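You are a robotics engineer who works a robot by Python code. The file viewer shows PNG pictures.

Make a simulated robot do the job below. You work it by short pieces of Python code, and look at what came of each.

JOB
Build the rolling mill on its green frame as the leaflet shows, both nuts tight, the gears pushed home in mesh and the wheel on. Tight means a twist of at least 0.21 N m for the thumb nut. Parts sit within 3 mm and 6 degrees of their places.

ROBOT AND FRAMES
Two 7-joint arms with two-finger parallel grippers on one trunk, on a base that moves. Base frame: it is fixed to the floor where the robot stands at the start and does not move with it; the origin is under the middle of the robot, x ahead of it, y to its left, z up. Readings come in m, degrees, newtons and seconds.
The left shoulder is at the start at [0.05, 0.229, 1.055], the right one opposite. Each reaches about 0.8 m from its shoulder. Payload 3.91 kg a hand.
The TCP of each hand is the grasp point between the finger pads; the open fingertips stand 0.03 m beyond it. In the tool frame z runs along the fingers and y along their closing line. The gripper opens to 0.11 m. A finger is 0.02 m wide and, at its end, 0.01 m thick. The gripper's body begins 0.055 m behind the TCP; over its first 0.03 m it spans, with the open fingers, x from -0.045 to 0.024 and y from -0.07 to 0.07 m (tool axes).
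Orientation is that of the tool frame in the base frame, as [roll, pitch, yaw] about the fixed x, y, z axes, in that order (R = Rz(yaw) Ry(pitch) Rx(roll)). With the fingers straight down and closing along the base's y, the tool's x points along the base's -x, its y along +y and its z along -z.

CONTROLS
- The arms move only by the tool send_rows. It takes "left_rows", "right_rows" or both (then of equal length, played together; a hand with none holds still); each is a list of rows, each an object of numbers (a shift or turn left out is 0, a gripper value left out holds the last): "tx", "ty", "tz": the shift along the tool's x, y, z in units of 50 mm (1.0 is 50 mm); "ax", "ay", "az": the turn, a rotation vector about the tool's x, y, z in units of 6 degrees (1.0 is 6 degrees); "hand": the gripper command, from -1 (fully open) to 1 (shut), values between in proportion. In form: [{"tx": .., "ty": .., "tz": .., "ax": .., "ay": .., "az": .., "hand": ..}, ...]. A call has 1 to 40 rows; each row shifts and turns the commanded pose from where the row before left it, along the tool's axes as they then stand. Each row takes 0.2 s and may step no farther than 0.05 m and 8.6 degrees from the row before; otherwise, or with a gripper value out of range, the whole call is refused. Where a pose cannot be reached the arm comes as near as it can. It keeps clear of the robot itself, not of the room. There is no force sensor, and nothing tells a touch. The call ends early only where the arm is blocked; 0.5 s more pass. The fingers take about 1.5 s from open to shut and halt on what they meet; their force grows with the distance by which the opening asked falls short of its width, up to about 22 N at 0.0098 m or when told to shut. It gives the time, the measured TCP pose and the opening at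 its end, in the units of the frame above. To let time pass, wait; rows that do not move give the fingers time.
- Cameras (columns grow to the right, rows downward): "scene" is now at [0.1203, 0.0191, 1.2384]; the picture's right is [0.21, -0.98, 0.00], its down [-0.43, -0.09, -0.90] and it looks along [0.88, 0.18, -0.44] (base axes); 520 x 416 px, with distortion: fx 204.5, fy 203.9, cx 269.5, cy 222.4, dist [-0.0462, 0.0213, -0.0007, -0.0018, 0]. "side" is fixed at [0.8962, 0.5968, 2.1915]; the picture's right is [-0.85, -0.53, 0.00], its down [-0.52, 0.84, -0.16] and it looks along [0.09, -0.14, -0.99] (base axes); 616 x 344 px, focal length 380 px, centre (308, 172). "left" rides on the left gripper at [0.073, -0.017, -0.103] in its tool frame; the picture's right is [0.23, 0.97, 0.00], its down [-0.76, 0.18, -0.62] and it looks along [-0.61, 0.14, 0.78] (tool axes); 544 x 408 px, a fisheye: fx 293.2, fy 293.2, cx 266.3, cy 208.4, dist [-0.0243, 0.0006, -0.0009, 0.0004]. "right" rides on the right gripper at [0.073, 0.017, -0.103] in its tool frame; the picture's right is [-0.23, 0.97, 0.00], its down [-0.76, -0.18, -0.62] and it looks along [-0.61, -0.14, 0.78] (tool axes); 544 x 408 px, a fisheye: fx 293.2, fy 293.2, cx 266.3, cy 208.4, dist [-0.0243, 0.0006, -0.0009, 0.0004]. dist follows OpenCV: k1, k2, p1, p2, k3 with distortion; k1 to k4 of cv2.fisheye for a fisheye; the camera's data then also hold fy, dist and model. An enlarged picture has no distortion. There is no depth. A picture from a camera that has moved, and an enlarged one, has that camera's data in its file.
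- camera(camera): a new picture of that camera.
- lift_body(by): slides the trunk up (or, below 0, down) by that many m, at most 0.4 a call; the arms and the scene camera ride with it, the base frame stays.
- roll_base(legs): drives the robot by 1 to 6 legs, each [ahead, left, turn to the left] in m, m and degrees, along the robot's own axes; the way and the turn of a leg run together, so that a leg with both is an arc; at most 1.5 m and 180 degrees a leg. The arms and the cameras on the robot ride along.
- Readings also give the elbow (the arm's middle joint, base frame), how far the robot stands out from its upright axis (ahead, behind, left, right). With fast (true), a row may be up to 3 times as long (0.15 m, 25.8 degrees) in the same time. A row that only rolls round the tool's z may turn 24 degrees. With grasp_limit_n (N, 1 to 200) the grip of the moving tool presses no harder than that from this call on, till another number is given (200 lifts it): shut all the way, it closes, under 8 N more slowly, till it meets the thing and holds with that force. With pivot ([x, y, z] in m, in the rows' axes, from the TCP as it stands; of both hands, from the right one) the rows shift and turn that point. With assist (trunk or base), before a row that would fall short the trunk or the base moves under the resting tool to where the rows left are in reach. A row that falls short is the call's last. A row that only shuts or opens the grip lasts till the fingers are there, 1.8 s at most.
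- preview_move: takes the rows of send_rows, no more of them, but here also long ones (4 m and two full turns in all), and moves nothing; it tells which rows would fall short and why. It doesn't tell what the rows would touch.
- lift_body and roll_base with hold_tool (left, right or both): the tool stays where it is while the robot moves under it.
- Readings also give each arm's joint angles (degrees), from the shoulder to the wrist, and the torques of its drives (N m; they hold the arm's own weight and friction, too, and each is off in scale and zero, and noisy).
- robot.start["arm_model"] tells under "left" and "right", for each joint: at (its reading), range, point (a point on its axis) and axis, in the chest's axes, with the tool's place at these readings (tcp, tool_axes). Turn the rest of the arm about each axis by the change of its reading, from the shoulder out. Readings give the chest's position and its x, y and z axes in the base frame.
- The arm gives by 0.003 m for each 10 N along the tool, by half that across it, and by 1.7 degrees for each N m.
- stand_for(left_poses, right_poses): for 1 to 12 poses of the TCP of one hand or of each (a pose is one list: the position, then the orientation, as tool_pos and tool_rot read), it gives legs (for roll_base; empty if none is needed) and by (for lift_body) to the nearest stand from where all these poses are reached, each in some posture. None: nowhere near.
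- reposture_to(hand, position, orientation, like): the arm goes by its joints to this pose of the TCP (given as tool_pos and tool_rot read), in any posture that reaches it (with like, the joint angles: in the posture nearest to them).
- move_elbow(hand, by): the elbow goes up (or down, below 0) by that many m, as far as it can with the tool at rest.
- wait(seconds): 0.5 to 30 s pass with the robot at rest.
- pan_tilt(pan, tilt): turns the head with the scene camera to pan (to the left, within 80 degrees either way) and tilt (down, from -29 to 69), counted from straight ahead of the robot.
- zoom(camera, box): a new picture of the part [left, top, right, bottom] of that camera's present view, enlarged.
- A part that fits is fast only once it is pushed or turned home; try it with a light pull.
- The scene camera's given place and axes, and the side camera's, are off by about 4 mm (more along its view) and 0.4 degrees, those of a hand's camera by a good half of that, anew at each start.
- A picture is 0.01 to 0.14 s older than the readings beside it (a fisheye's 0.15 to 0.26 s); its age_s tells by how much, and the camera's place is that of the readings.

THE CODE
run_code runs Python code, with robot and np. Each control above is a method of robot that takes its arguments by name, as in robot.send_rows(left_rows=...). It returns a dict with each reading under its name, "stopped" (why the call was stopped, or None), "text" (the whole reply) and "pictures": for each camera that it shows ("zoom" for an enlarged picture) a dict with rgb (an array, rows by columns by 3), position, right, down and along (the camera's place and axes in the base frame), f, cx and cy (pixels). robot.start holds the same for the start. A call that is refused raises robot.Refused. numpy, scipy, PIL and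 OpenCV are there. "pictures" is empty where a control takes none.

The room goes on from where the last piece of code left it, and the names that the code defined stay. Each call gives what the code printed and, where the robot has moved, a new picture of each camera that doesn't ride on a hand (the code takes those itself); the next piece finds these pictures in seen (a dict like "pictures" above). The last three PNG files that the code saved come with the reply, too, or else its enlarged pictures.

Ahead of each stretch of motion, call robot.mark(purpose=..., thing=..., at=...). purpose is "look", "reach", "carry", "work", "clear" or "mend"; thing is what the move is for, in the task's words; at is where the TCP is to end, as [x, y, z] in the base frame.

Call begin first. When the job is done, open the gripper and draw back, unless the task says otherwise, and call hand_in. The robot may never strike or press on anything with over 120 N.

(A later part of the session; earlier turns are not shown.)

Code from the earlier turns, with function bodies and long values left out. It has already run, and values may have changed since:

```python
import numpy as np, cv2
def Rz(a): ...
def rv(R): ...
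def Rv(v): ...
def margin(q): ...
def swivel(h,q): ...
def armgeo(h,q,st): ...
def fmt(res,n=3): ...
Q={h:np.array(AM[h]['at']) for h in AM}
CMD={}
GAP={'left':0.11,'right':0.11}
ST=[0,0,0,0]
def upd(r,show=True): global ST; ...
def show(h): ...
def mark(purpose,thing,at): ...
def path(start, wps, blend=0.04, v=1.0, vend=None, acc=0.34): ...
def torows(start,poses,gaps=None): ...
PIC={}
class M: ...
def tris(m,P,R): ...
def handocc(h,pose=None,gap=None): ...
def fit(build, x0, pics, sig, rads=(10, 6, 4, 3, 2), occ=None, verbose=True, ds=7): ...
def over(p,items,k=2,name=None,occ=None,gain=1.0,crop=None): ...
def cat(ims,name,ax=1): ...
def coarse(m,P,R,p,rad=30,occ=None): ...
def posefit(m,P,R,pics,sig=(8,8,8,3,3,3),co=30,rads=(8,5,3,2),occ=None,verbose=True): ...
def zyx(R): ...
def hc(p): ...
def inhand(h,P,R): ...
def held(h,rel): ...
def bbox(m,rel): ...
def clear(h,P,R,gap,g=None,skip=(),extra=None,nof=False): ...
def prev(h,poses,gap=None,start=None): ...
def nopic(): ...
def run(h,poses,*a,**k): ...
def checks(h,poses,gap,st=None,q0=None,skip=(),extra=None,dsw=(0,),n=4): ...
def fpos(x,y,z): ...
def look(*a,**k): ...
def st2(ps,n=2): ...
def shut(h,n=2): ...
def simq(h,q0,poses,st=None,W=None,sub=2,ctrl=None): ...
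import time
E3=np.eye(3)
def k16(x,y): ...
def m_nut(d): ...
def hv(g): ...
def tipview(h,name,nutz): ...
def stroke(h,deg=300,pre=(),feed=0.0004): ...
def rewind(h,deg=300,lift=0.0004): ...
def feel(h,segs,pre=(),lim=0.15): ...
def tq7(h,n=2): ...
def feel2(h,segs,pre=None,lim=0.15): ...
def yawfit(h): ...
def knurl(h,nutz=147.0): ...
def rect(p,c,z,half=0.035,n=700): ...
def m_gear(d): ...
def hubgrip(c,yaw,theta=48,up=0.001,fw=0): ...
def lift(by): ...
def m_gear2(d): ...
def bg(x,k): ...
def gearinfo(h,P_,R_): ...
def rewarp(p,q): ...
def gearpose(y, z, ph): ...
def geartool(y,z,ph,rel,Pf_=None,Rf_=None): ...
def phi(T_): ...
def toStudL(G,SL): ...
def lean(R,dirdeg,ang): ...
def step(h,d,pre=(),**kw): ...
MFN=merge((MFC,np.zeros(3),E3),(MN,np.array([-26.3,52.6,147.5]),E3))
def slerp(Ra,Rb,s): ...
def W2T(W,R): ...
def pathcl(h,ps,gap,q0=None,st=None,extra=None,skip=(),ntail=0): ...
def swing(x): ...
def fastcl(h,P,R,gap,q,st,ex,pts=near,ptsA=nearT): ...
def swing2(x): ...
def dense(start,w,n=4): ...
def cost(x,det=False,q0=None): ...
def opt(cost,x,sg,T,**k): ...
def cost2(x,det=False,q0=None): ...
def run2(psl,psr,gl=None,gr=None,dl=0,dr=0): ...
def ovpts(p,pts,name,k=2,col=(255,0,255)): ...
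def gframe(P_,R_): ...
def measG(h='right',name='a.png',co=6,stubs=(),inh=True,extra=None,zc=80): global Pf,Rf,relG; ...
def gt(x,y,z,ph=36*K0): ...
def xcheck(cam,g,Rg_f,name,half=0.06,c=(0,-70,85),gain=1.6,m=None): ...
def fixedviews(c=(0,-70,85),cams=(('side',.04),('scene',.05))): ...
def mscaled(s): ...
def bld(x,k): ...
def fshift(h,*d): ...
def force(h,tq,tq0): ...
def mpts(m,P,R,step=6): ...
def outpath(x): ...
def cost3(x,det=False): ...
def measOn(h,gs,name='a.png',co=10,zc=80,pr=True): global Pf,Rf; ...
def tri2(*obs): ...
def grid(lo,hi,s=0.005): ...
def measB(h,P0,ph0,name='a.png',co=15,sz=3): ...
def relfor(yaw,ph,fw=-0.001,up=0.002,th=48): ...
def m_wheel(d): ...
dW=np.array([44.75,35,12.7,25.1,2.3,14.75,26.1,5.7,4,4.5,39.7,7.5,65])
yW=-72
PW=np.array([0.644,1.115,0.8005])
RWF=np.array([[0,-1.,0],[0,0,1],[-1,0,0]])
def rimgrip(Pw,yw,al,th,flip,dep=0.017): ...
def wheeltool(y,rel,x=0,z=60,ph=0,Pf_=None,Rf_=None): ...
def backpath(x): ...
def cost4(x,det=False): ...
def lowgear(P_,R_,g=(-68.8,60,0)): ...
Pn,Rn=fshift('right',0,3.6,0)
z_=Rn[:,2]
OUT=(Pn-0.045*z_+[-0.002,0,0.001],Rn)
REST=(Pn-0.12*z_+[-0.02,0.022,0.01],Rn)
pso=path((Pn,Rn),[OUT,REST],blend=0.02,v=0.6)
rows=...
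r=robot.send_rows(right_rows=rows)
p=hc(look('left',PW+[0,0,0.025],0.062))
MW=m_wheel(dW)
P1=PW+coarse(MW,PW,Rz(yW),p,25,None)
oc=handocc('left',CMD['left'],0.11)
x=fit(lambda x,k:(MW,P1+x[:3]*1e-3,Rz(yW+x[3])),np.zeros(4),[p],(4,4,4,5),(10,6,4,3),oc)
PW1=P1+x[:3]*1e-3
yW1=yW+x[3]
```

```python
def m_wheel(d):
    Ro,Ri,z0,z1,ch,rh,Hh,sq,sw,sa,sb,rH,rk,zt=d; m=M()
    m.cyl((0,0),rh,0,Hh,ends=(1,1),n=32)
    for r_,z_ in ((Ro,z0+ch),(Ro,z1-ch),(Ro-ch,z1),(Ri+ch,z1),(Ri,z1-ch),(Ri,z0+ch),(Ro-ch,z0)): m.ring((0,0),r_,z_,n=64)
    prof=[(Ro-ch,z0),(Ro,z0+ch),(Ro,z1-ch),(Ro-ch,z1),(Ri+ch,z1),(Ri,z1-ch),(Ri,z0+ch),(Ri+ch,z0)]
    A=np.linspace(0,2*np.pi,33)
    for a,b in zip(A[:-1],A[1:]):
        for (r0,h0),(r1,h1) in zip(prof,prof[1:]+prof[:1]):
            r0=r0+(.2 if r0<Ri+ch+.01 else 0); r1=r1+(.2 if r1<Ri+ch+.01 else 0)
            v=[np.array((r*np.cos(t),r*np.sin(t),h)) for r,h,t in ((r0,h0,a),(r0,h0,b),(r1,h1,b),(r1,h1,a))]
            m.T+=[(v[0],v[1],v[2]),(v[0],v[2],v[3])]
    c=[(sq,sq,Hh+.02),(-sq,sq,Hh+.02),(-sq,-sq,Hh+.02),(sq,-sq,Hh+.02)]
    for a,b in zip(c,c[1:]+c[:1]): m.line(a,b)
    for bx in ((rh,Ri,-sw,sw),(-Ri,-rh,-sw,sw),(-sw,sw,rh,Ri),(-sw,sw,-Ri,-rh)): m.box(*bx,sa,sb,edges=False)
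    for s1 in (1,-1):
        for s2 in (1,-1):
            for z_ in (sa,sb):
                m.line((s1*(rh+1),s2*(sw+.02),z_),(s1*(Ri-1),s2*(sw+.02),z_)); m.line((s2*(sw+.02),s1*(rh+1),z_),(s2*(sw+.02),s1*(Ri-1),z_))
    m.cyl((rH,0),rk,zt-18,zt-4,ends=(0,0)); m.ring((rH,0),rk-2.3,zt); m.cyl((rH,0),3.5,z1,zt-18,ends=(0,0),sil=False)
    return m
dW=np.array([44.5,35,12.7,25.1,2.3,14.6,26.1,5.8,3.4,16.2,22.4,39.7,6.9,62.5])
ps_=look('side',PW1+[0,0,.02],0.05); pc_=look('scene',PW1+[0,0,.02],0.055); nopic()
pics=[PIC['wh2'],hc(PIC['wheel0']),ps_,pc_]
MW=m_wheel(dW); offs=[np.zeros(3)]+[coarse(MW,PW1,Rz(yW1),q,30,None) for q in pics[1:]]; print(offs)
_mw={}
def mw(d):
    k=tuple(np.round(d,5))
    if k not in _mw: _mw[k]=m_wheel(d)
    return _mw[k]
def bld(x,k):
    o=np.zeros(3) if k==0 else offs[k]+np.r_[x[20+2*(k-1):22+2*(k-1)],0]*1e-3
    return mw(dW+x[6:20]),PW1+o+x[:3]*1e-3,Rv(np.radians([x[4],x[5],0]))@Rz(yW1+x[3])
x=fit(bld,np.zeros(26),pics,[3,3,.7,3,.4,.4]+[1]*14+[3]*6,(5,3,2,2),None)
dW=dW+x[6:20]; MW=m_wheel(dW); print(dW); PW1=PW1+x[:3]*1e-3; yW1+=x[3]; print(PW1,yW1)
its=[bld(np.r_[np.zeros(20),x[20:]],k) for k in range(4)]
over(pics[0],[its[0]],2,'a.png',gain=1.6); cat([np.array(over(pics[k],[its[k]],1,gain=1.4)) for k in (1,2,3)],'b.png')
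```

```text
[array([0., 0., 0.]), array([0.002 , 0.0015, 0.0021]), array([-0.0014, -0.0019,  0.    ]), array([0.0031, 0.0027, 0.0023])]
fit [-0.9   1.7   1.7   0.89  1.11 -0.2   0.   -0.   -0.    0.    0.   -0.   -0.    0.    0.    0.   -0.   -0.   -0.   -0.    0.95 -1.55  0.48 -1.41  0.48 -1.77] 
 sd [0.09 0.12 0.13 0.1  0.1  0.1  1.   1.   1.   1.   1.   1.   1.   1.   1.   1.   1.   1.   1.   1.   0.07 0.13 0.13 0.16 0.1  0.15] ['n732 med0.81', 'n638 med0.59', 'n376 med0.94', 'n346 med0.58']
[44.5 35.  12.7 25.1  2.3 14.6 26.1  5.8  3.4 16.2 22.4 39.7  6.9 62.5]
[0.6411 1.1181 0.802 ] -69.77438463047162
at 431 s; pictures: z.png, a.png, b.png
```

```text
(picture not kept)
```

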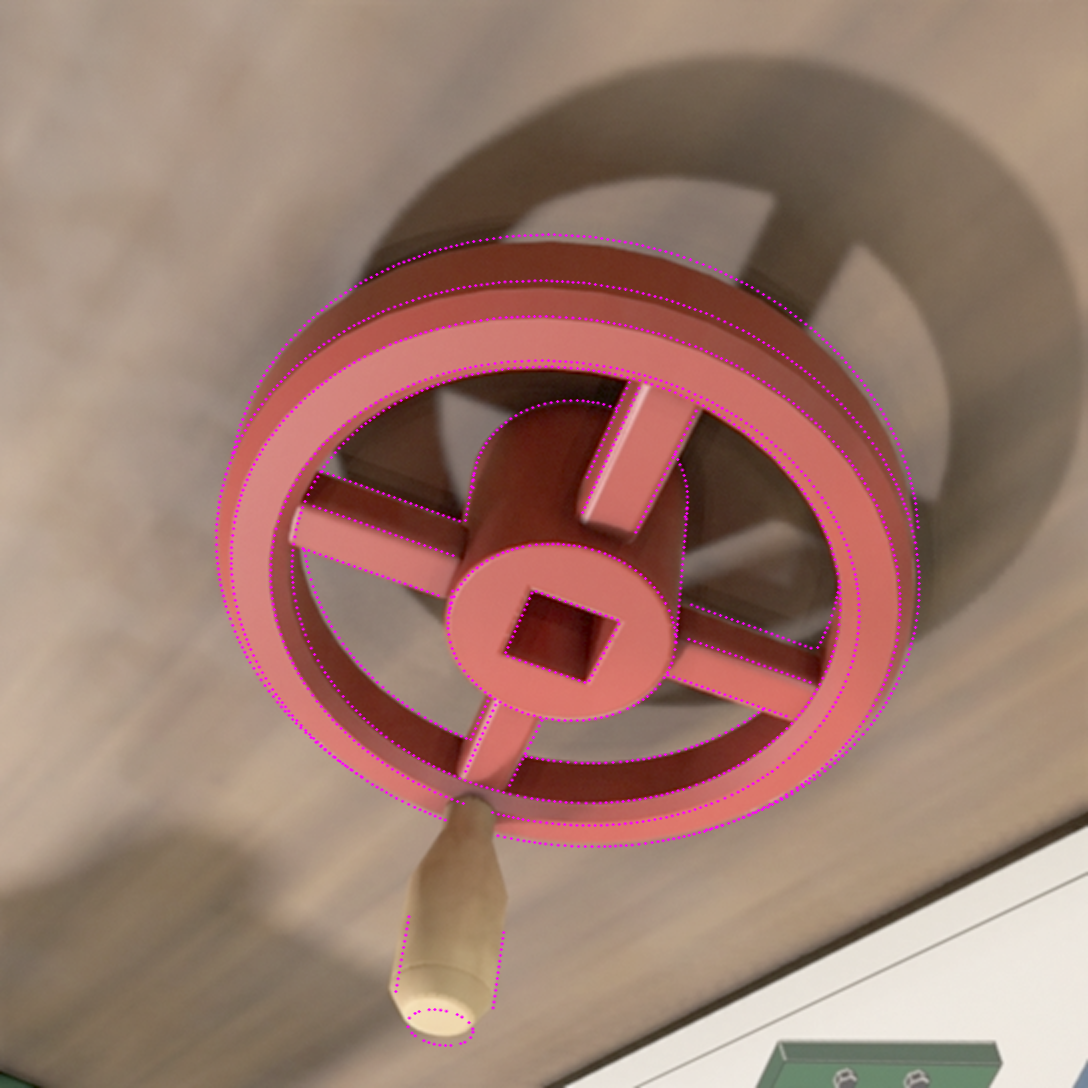

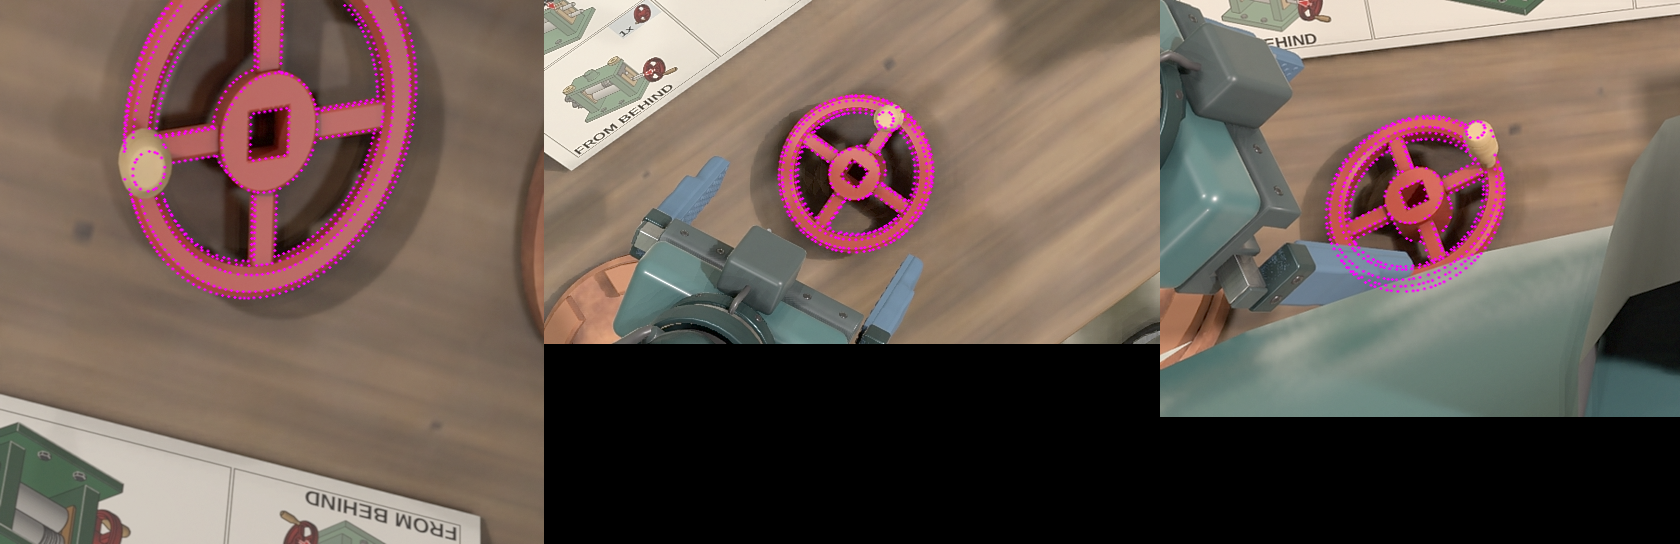

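```python
_mw={}
def mw(d):
    k=tuple(d)
    if k not in _mw:
        if len(_mw)>200: _mw.clear()
        _mw[k]=m_wheel(d)
    return _mw[k]
PW1=np.array([0.642,1.1164,0.8003]); yW1=-70.2
pics=[PIC['wh2'],hc(PIC['wheel0']),ps_]
def bld(x,k):
    o=np.zeros(3) if k==0 else offs[k]+np.r_[x[20+2*(k-1):22+2*(k-1)],0]*1e-3-[0,0,offs[k][2]]
    return mw(dW+x[6:20]),PW1+o+x[:3]*1e-3,(Rv(np.radians([x[4],x[5],0])) if k==0 else E3)@Rz(yW1+x[3])
t0=time.time()
x=fit(bld,np.zeros(24),pics,[3,3,.3,3,.4,.4]+[1]*14+[3]*4,(6,4,3,2,2),None)
its=[bld(x,k) for k in range(3)]; print(time.time()-t0,dW+x[6:20])
over(pics[0],[its[0]],2,'a.png',gain=1.6); cat([np.array(over(pics[k],[its[k]],1,gain=1.4)) for k in (1,2)],'b.png')
```

```text
fit [ 0.32 -0.41 -0.46 -0.13  0.69  0.32  0.56  0.95 -0.13 -0.71 -0.3   0.4  -0.62  0.18  0.31 -0.51 -0.32  0.52  0.57 -1.33 -0.16  1.01 -0.36  1.03] 
 sd [0.12 0.17 0.24 0.08 0.09 0.08 0.04 0.04 0.24 0.23 0.03 0.05 0.23 0.07 0.04 0.28 0.25 0.19 0.11 0.28 0.11 0.21 0.13 0.22] ['n748 med0.19', 'n658 med0.19', 'n379 med0.18']
7.137340068817139 [45.0571 35.9464 12.5681 24.3912  2.0045 15.0004 25.4752  5.978   3.7129 15.6897 22.0822 40.2221  7.4738 61.1665]
at 431 s; pictures: a.png, b.png
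```

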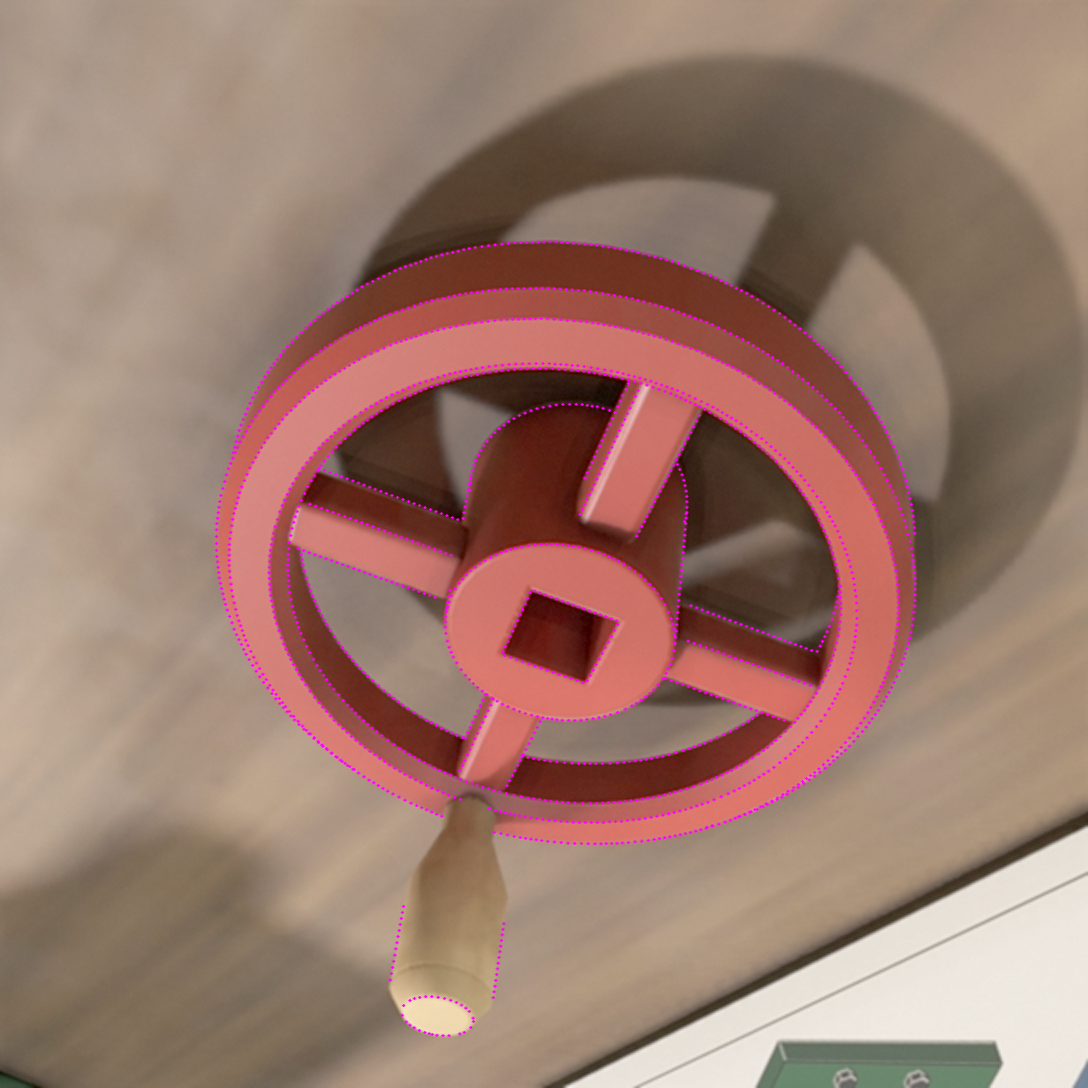

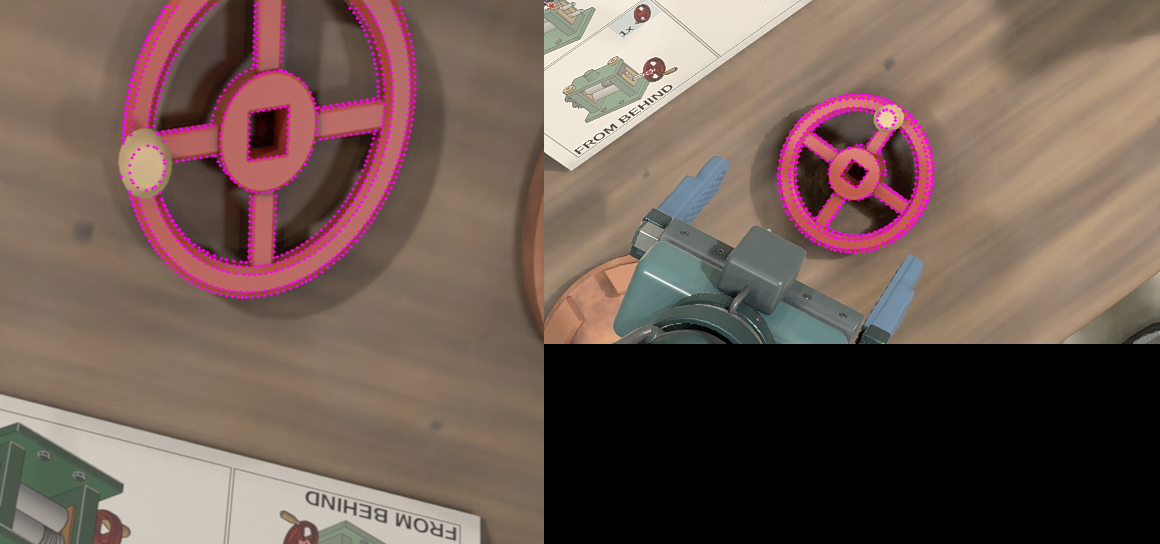

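```python
dW=dW+x[6:20]; MW=m_wheel(dW); PW=its[0][1].copy(); yW=yW1+x[3]; print(PW,yW)
def swingW(G,rel,TW,sgn=1):
    w_=rv(TW[1]@G[1].T); ang=np.linalg.norm(w_); wv=w_ if sgn>0 else w_/ang*(ang-2*np.pi)
    return [(G[0]+[0,0,0.06],G[1]),(np.array([0.635,1.085,0.93]),Rv(wv*.33)@G[1]),(np.array([0.625,1.035,0.925]),Rv(wv*.66)@G[1]),(TW[0]+[0,0.022,0.015],Rv(wv*.97)@G[1]),TW]
for al,th in ((-10,25),(-20,25),(-20,35),(-25,30),(-15,40),(-10,10)):
    G=rimgrip(PW,yW,al,th,0); rel=(G[1].T@(PW-G[0]),G[1].T@Rz(yW)); TW=wheeltool(104,rel); T2=wheeltool(69,rel)
    ps=path(CMD['left'],[(G[0]+[0,0,0.04]-0.01*G[1][:,2],G[1]),G]); qg=simq('left',Q['left'],ps)[-1]
    ps=path(G,swingW(G,rel,TW),blend=0.03); qs=simq('left',qg,ps); q2=simq('left',qs[-1],[T2])[-1]
    print(al,th,np.round(qg).astype(int),'m%d'%min(margin(q) for q in qs),'minq6 %d'%np.abs(qs[:,5]).min(),np.round(qs[-1]).astype(int),np.round(q2).astype(int),'sw%d'%swivel('left',q2),fmt(clear('left',*G,.11,None,('wheel',)),2),'|',fmt(clear('left',*T2,.098,armgeo('left',q2,ST),('wheel',)),3))
```

```text
[0.6423 1.116  0.7998] -70.32668121712857
-10 25 [  66   52 -120  114   30  -34   41] m20 minq6 16 [ 45  38 -95  94 144 -17  87] [ 47  32 -98  92 143 -14  90] sw82 f+/table 4, f+/leaflet 42 | f+/frame 17, f+/bushes 25, f-/table 37
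-20 25 [  62   52 -117  116   23  -40   54] m18 minq6 24 [ 43  37 -92  91 141 -25  98] [ 45  32 -94  88 140 -22 101] sw80 f+/table 4, f+/leaflet 46 | f-/frame 12, f+/bushes 22, f-/table 27
-20 35 [  53   57 -111  116    5  -33   62] m17 minq6 27 [ 47  36 -92  93 114 -28 126] [ 49  30 -94  91 112 -26 131] sw80 f+/table 3, cam/terra 32 | f-/frame 13, f-/bushes 23, f-/table 26
-25 30 [  56   54 -113  117   12  -41   64] m17 minq6 29 [ 44  36 -89  90 128 -30 115] [ 45  30 -91  87 127 -28 118] sw78 f+/table 4, f+u/terra 42 | f-/frame 10, f+/bushes 21, f-/table 22
-15 40 [  48   59 -107  114   -1  -25   60] m17 minq6 25 [ 48  36 -92  97  97 -29 141] [ 49  30 -93  94  93 -28 146] sw78 f+/table 3, cam/terra 14 | f-/frame 16, f-/bushes 24, f-/table 30
-10 10 [  73   42 -123  111   50  -47   34] m6 minq6 32 [ 25  35 -74  85 154 -32  65] [ 26  30 -74  83 150 -29  68] sw63 f+/table 5, f+/leaflet 42 | f+/frame 17, f+/bushes 24, mot/table 26
at 431 s; pictures: none, as the robot has not moved
```

```python
GW=rimgrip(PW+[0,0,-0.0003],yW,-17,28,0,dep=0.0175); mark('reach','wheel',GW[0])
ps=path(CMD['left'],[(GW[0]-0.03*GW[1][:,2]+[0,0,0.008],GW[1]),GW],blend=0.015,v=0.6); checks('left',ps,.11,n=5)
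r=run('left',st2(ps))
def measW(P0_,R0w,name='a.png',co=0,sig=(3,3,3,2,2,2)):
    p=hc(look('left',P0_+R0w@[0,0,0.02],0.066)); oc=handocc('left',CMD['left'],GAP['left'] or .089)
    P_,R_=posefit(MW,P0_,R0w,[p],sig=sig,co=co,rads=(8,5,3,2),occ=oc)
    rel=inhand('left',P_,R_); print('wheel',P_,zyx(R_),' rim centre in hand',((rel[0]+rel[1]@[0,0,0.0185])*1000).round(2),'axis in hand',rel[1][:,2].round(3))
    if name: over(p,[(MW,P_,R_)],2,name,gain=1.6,occ=oc)
    return P_,R_
P_,R_=measW(PW,Rz(yW),co=8)
```

```text
rows 6 sw [108 108 107 106 105 105 105] margin 15 err 0.0000 qend [  61   54 -116  115   20  -36   52]
   dsw 0 f+@5/table 4, f-@4/wheel 9, cam@5/terra 44, f+@5/leaflet 44, cam@1/sample 132
t 432.5 stand [ 0.2804  1.0022  1.2813 -7.5   ]
left P [0.6404 1.1222 0.8329] yaw,tilt,roll [-53.   28.1   0. ] gap 0.1099 q [  60.7   53.6 -116.3  115.2   19.8  -36.    52.9] sw 106 | meas-cmd mm [ 2.9 -0.4 -1.1] deg [-0.08 -0.06  0.33]
   torq [8.36, 2.8, 3.96, 3.3, -0.18, 0.33, -0.03]
fit [ 0.16  0.13 -0.36  0.54  0.25  0.12] 
 sd [0.12 0.13 0.09 0.09 0.09 0.24] ['n530 med0.24']
wheel [0.6431 1.1165 0.8   ] [-70.2    0.6   -0.05]  rim centre in hand [-0.23  0.88 17.7 ] axis in hand [-0.478 -0.002 -0.878]
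at 433 s; pictures: scene, side, a.png
```

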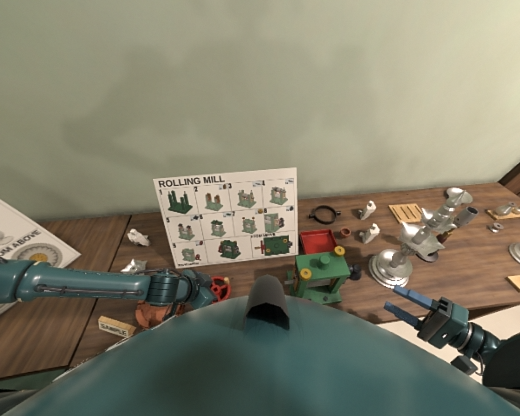

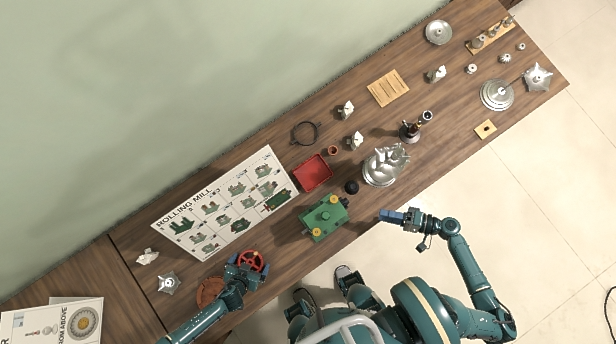

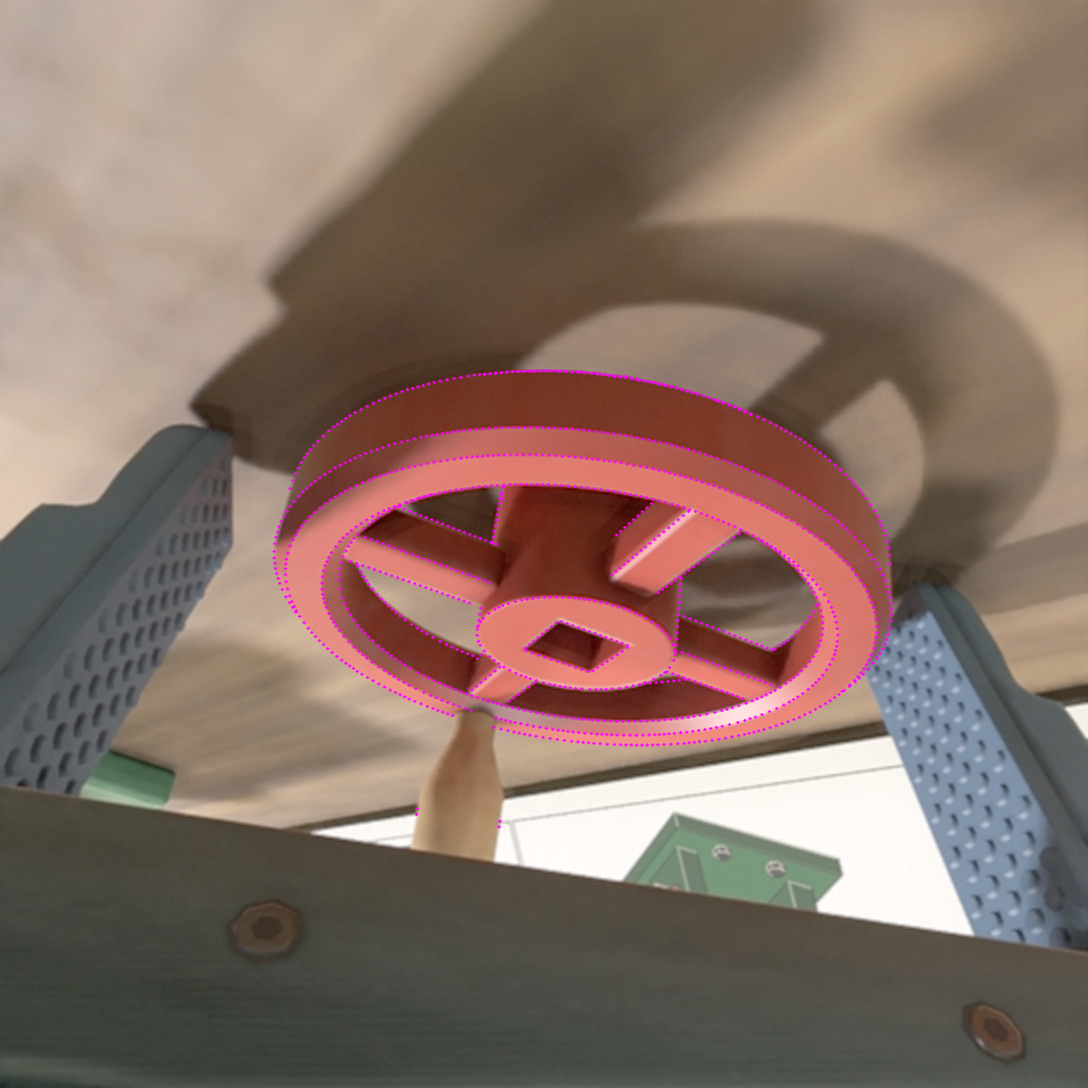

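```python
r=shut('left'); P_,R_=measW(P_,R_); relW=inhand('left',P_,R_); exW=bbox(MW,relW)
PfL,RfL=np.array([0.618,0.8142,0.8012]),Rz(-0.6)
TW=wheeltool(106,relW,Pf_=PfL,Rf_=RfL); print(TW[0])
psW=path(CMD['left'],swingW(CMD['left'],relW,TW),blend=0.03,v=0.85)
checks('left',psW,0.089,skip=('wheel','table'),extra=exW,n=8)
dn=dense(CMD['left'],psW,2); print(min(clear('left',P,R,.089,None,('wheel','rollsin'),exW)[0] for P,R in dn[6:])); print(prev('left',psW))
```

```text
left P [0.6404 1.1223 0.833 ] yaw,tilt,roll [-53.   28.1   0. ] gap 0.0894 q [  60.7   53.6 -116.2  115.2   19.7  -36.    52.9] sw 105 | meas-cmd mm [ 3.  -0.2 -1. ] deg [-0.08 -0.06  0.33]
   torq [8.64, 2.22, 4.09, 3.25, -0.17, 0.29, -0.01]
fit [-0.17 -0.65  0.22  0.05  0.01  0.05] 
 sd [0.13 0.13 0.09 0.09 0.09 0.25] ['n522 med0.25']
wheel [0.643  1.1158 0.8002] [-70.15   0.65  -0.05]  rim centre in hand [-0.72  0.35 17.71] axis in hand [-0.479 -0.002 -0.878]
[0.6224 0.9539 0.8698]
  rows 29 sw [105 102 100  98  97  95  91  85  85] margin 19 err 0.0000 qend [ 47  38 -95  94 133 -22 105]
   dsw 0 part@28/rollsin 12, part@28/frame 32, part@28/bushes 39, part@28/blockL 40, part@0/leaflet 45, part@0/terra 49, part@28/cap 50, part@28/nutB 57
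(np.float64(0.014616153718357672), 'part', 'table')
every row is in reach
at 434 s; pictures: scene, side, a.png
```

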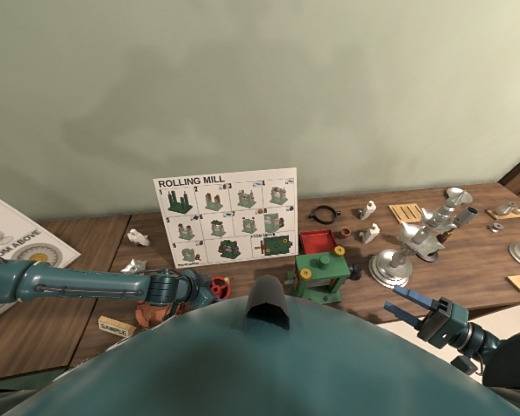

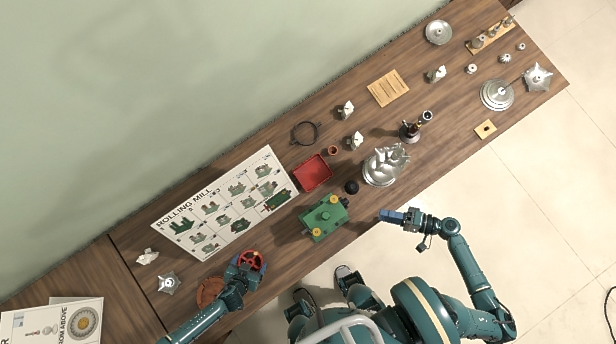

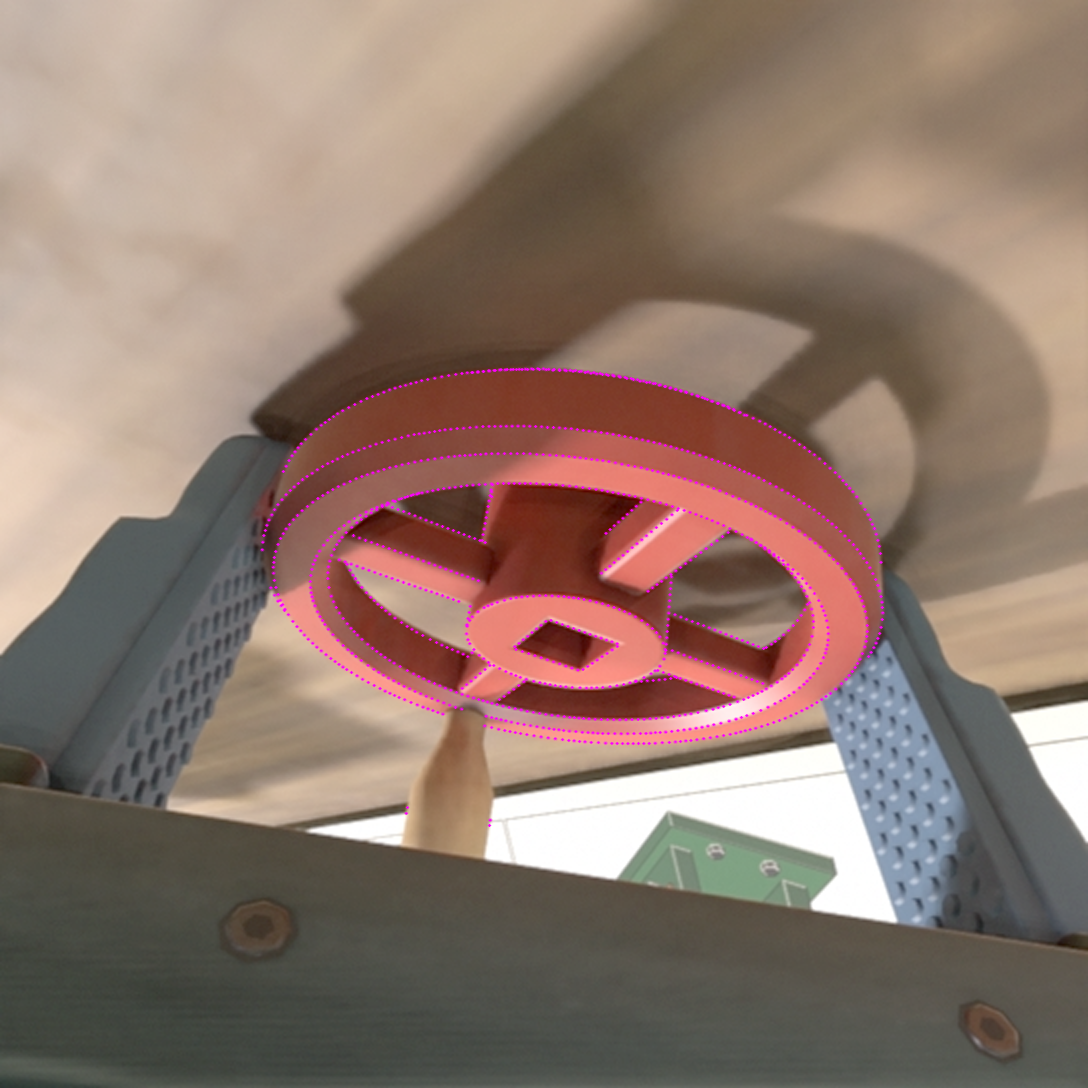

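```python
mark('carry','wheel',TW[0]); G0=CMD['left']
r=run('left',st2(path(G0,[(G0[0]+[0,-0.003,0.05],G0[1])],v=0.6),1))
Pw_,Rw_=held('left',relW); P_,R_=measW(Pw_,Rw_); print('slip',((P_-Pw_)*1000).round(2),np.degrees(rv(Rw_.T@R_)).round(2))
```

```text
t 434.8 stand [ 0.2809  1.0026  1.2804 -7.5   ]
left P [0.6404 1.1185 0.8849] yaw,tilt,roll [-53.1  28.1   0.1] gap 0.0894 q [  69.2   56.8 -118.   123.8   26.8  -40.6   50.4] sw 105 | meas-cmd mm [ 2.9 -1.   0.9] deg [-0.03 -0.13  0.27]
   torq [9.56, 1.91, 5.13, 3.33, -0.37, 0.5, 0.02]
fit [ 0.03 -0.02  0.02 -0.04  0.    0.23] 
 sd [0.13 0.12 0.09 0.09 0.09 0.26] ['n527 med0.24']
wheel [0.643  1.1128 0.8502] [-69.93   0.61  -0.06]  rim centre in hand [-0.76  0.37 17.71] axis in hand [-0.479 -0.002 -0.878]
slip [ 0.03 -0.02  0.02] [-0.02 -0.04  0.23]
at 435 s; pictures: scene, side, a.png
```

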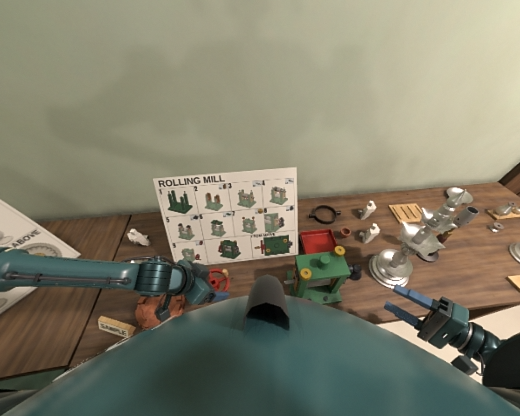

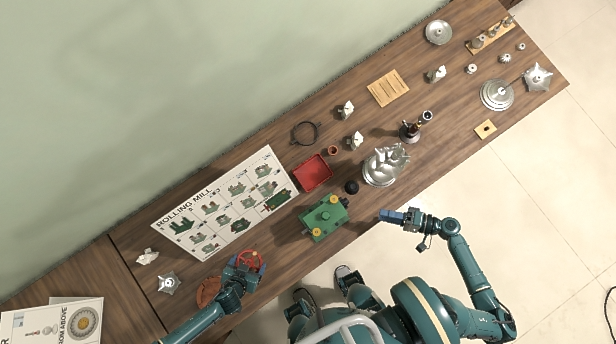

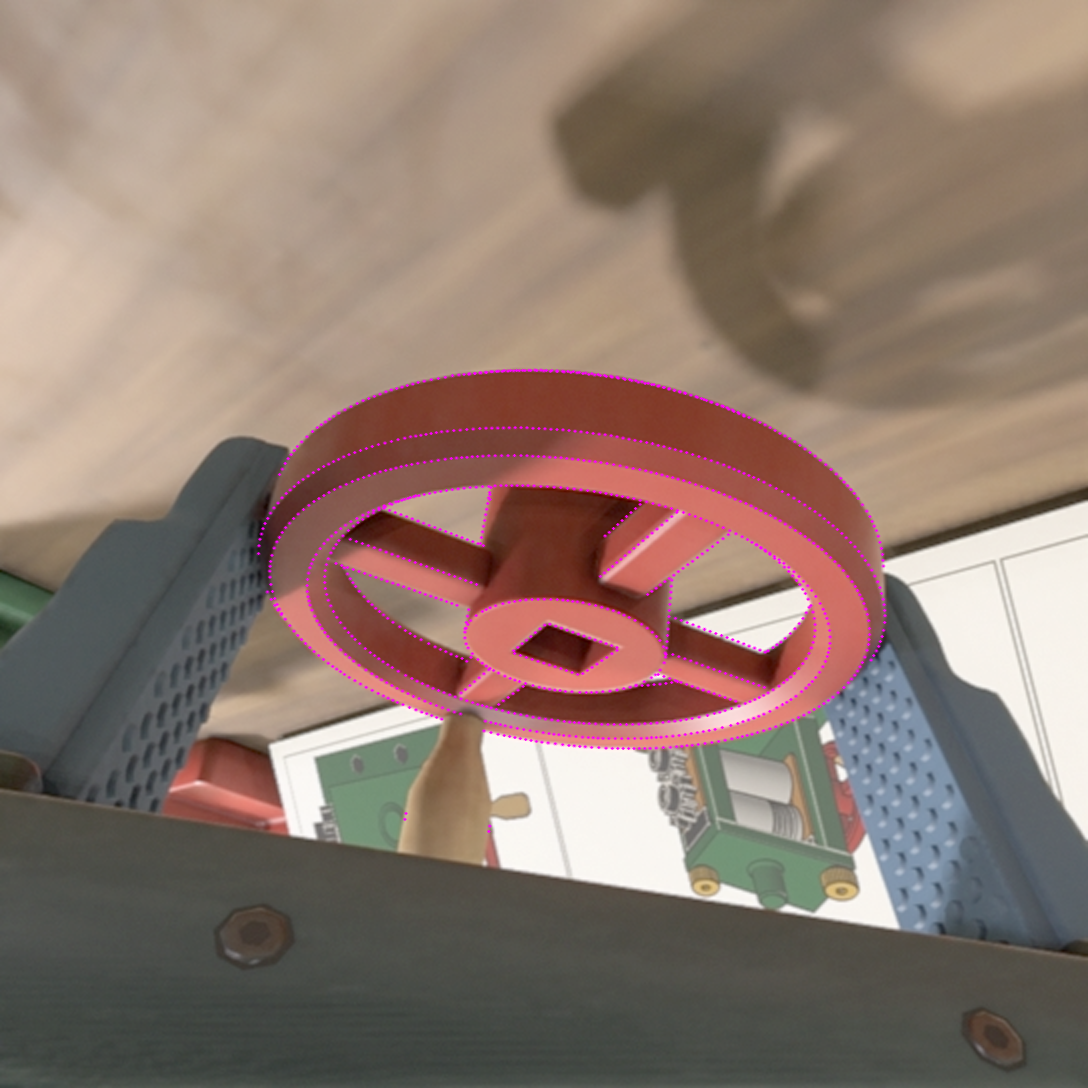

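```python
TW=wheeltool(124,relW,z=62,Pf_=PfL,Rf_=RfL); Pa_,Ra_=CMD['left']
wv=rv(TW[1]@Ra_.T)
wl_=[(np.array([0.636,1.09,0.915]),Rv(wv*.3)@Ra_),(np.array([0.628,1.045,0.915]),Rv(wv*.64)@Ra_),(TW[0]+[0,0.02,0.014],Rv(wv*.95)@Ra_),TW]
psW=path(CMD['left'],wl_,blend=0.03,v=0.85); print(np.degrees(wv))
qe=checks('left',psW,0.089,skip=('wheel',),extra=exW,n=8); t_=prev('left',psW); print(t_)
if t_.startswith('every') and qe[6]>60:
    r=run('left',st2(psW))
    Pw_,Rw_=held('left',relW); P_,R_=measW(Pw_,Rw_); print('slip',((P_-Pw_)*1000).round(2),np.degrees(rv(Rw_.T@R_)).round(2))
    Pf,Rf=PfL.copy(),RfL.copy(); p=look('left',fpos(0,80,75),0.08); over(hc(p),[(MFN,Pf,Rf),(MW,P_,R_)],2,'b.png',gain=1.5)
```

```text
[-19.554  115.6386 116.7217]
  rows 27 sw [104 102 101  99  97  95  90  88] margin 20 err 0.0000 qend [ 47  40 -96  95 135 -23 102]
   dsw 0 part@26/table 17, part@26/rollsin 30, part@26/frame 50, part@1/terra 57, part@26/bushes 57, part@26/blockL 58, part@0/leaflet 64, part@26/cap 65
every row is in reach
t 440.7 stand [ 0.2808  1.0025  1.2807 -7.5   ]
left P [0.6252 0.9724 0.8716] yaw,tilt,roll [117.6 -57.2  31.8] gap 0.0894 q [ 46.   40.8 -94.1  95.1 133.5 -22.7 103.6] sw 87 | meas-cmd mm [ 2.6  0.5 -0.2] deg [ 0.03 -0.24  0.52]
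   torq [11.58, 1.66, 5.5, 4.75, 0.49, -0.21, 0.0]
fit [ 0.1   0.02 -0.01  0.    0.13  0.15] 
 sd [0.1  0.09 0.16 0.09 0.3  0.1 ] ['n500 med0.38']
wheel [0.6194 0.9382 0.8632] [177.9   89.87  88.35]  rim centre in hand [-0.73  0.3  17.68] axis in hand [-0.48   0.    -0.877]
slip [ 0.1   0.02 -0.01] [-0.15 -0.    0.13]
at 441 s; pictures: scene, side, a.png, b.png
```

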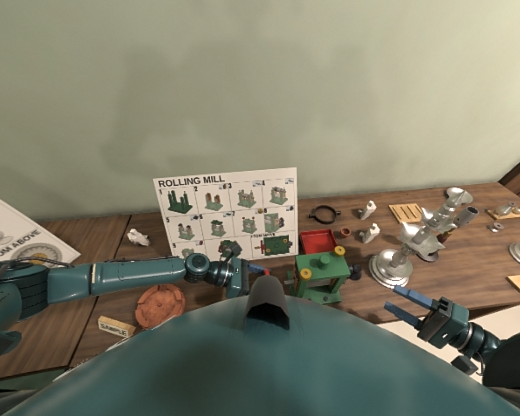

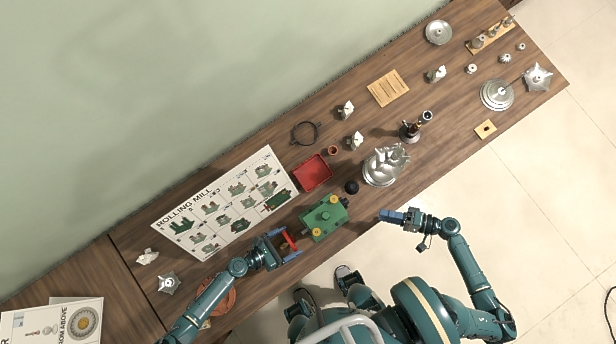

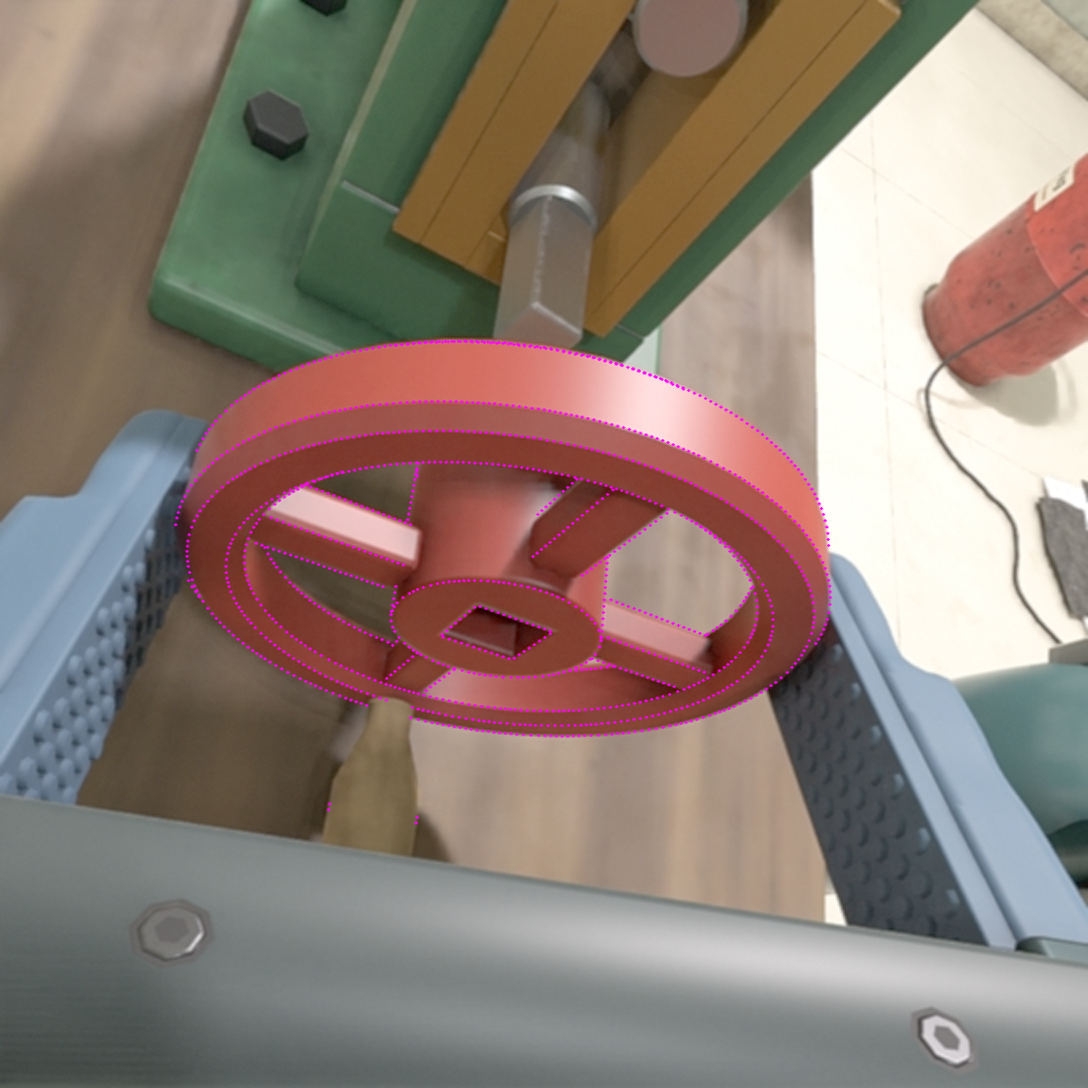

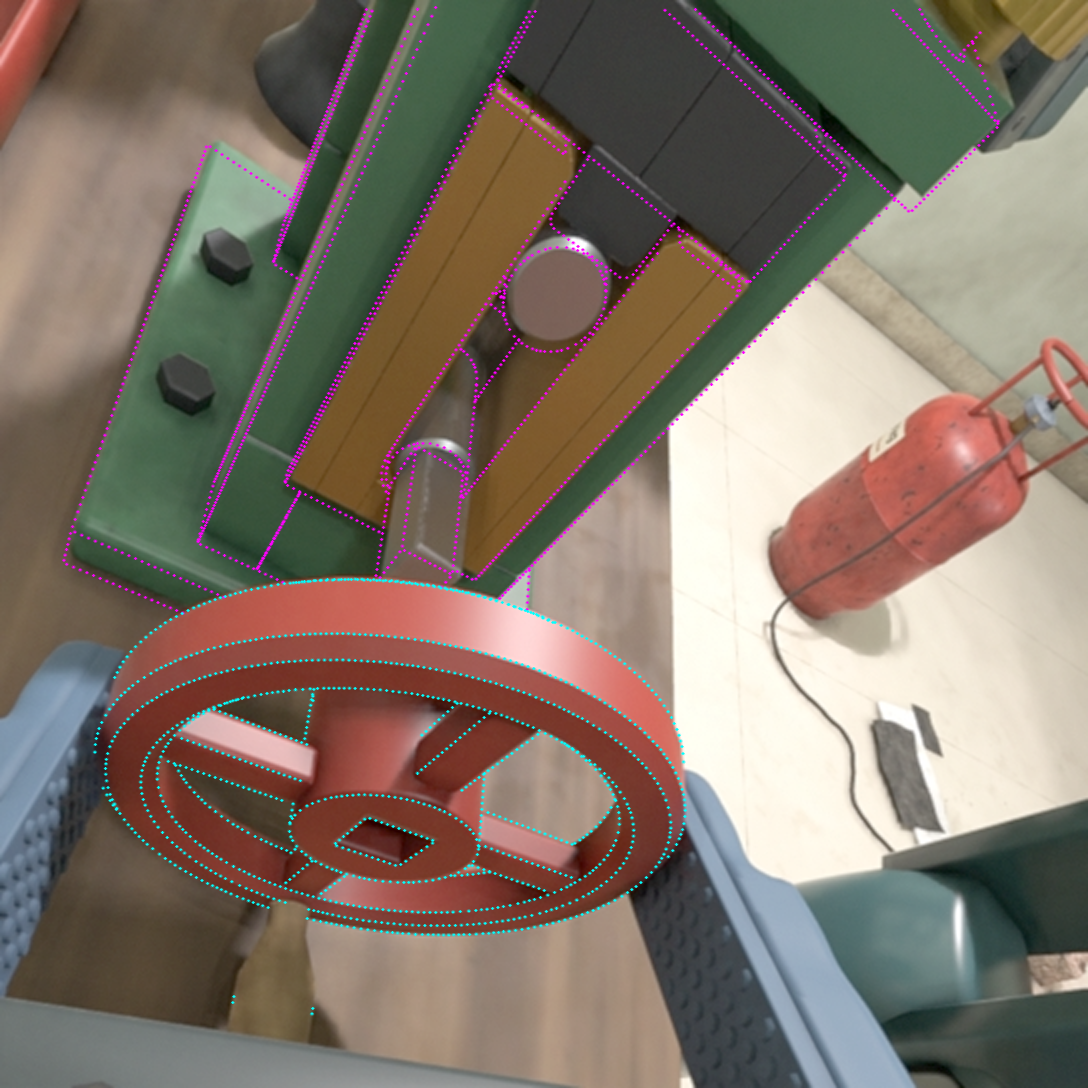

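```python
relW=inhand('left',P_,R_)
def wframe(P_,R_):
    g=Rf.T@(P_-Pf)*1000; Rw=Rf.T@R_; D=RWF.T@Rw
    return g.round(2),np.degrees(Rw[[0,2],2]).round(2),round(np.degrees(np.arctan2(D[1,0],D[0,0])),2)
def fitframeL(P_,R_,co=10):
    global Pf,Rf
    pw=look('left',fpos(0,60,85),0.085); pz=look('left',fpos(0,68,85),0.05); nopic(); PIC['pw']=pw; PIC['pz']=pz
    oc=np.concatenate([tris(MW,P_,R_),handocc('left',CMD['left'],GAP['left'] or .089)])
    Pf,Rf=posefit(MFN,Pf,Rf,[hc(pw),hc(pz)],sig=(3,3,3,.6,.6,.8),co=co,rads=(10,6,4,3,2),occ=oc)
    print('frame',Pf,zyx(Rf),' wheel in frame',wframe(P_,R_)); return oc
oc=fitframeL(P_,R_)
pq=hc(look('left',fpos(0,82,62),0.016)); PIC['sq']=pq
def m_sq(s,y1,c=0.0):
    m=M(); m.box(-s,s,-s,s,68.5,y1); return m
over(pq,[(m_sq(5.32,94.4),fpos(0,0,60),Rf@RWF)],2,'a.png',gain=2.0,occ=oc); over(pq,[],2,'b.png',gain=2.0); over(hc(PIC['pw']),[(MFN,Pf,Rf)],2,'c.png',gain=1.5,occ=oc)
```

```text
fit [ 0.14  1.5   1.71 -0.5   0.32 -0.31] 
 sd [0.06 0.11 0.08 0.06 0.04 0.04] ['n570 med0.61', 'n637 med0.51']
frame [0.6179 0.8142 0.8038] [-0.92  0.32 -0.5 ]  wheel in frame (array([ -0.79, 123.53,  60.5 ]), array([-0.46,  0.5 ]), np.float64(-0.19))
at 441 s; pictures: a.png, b.png, c.png
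```

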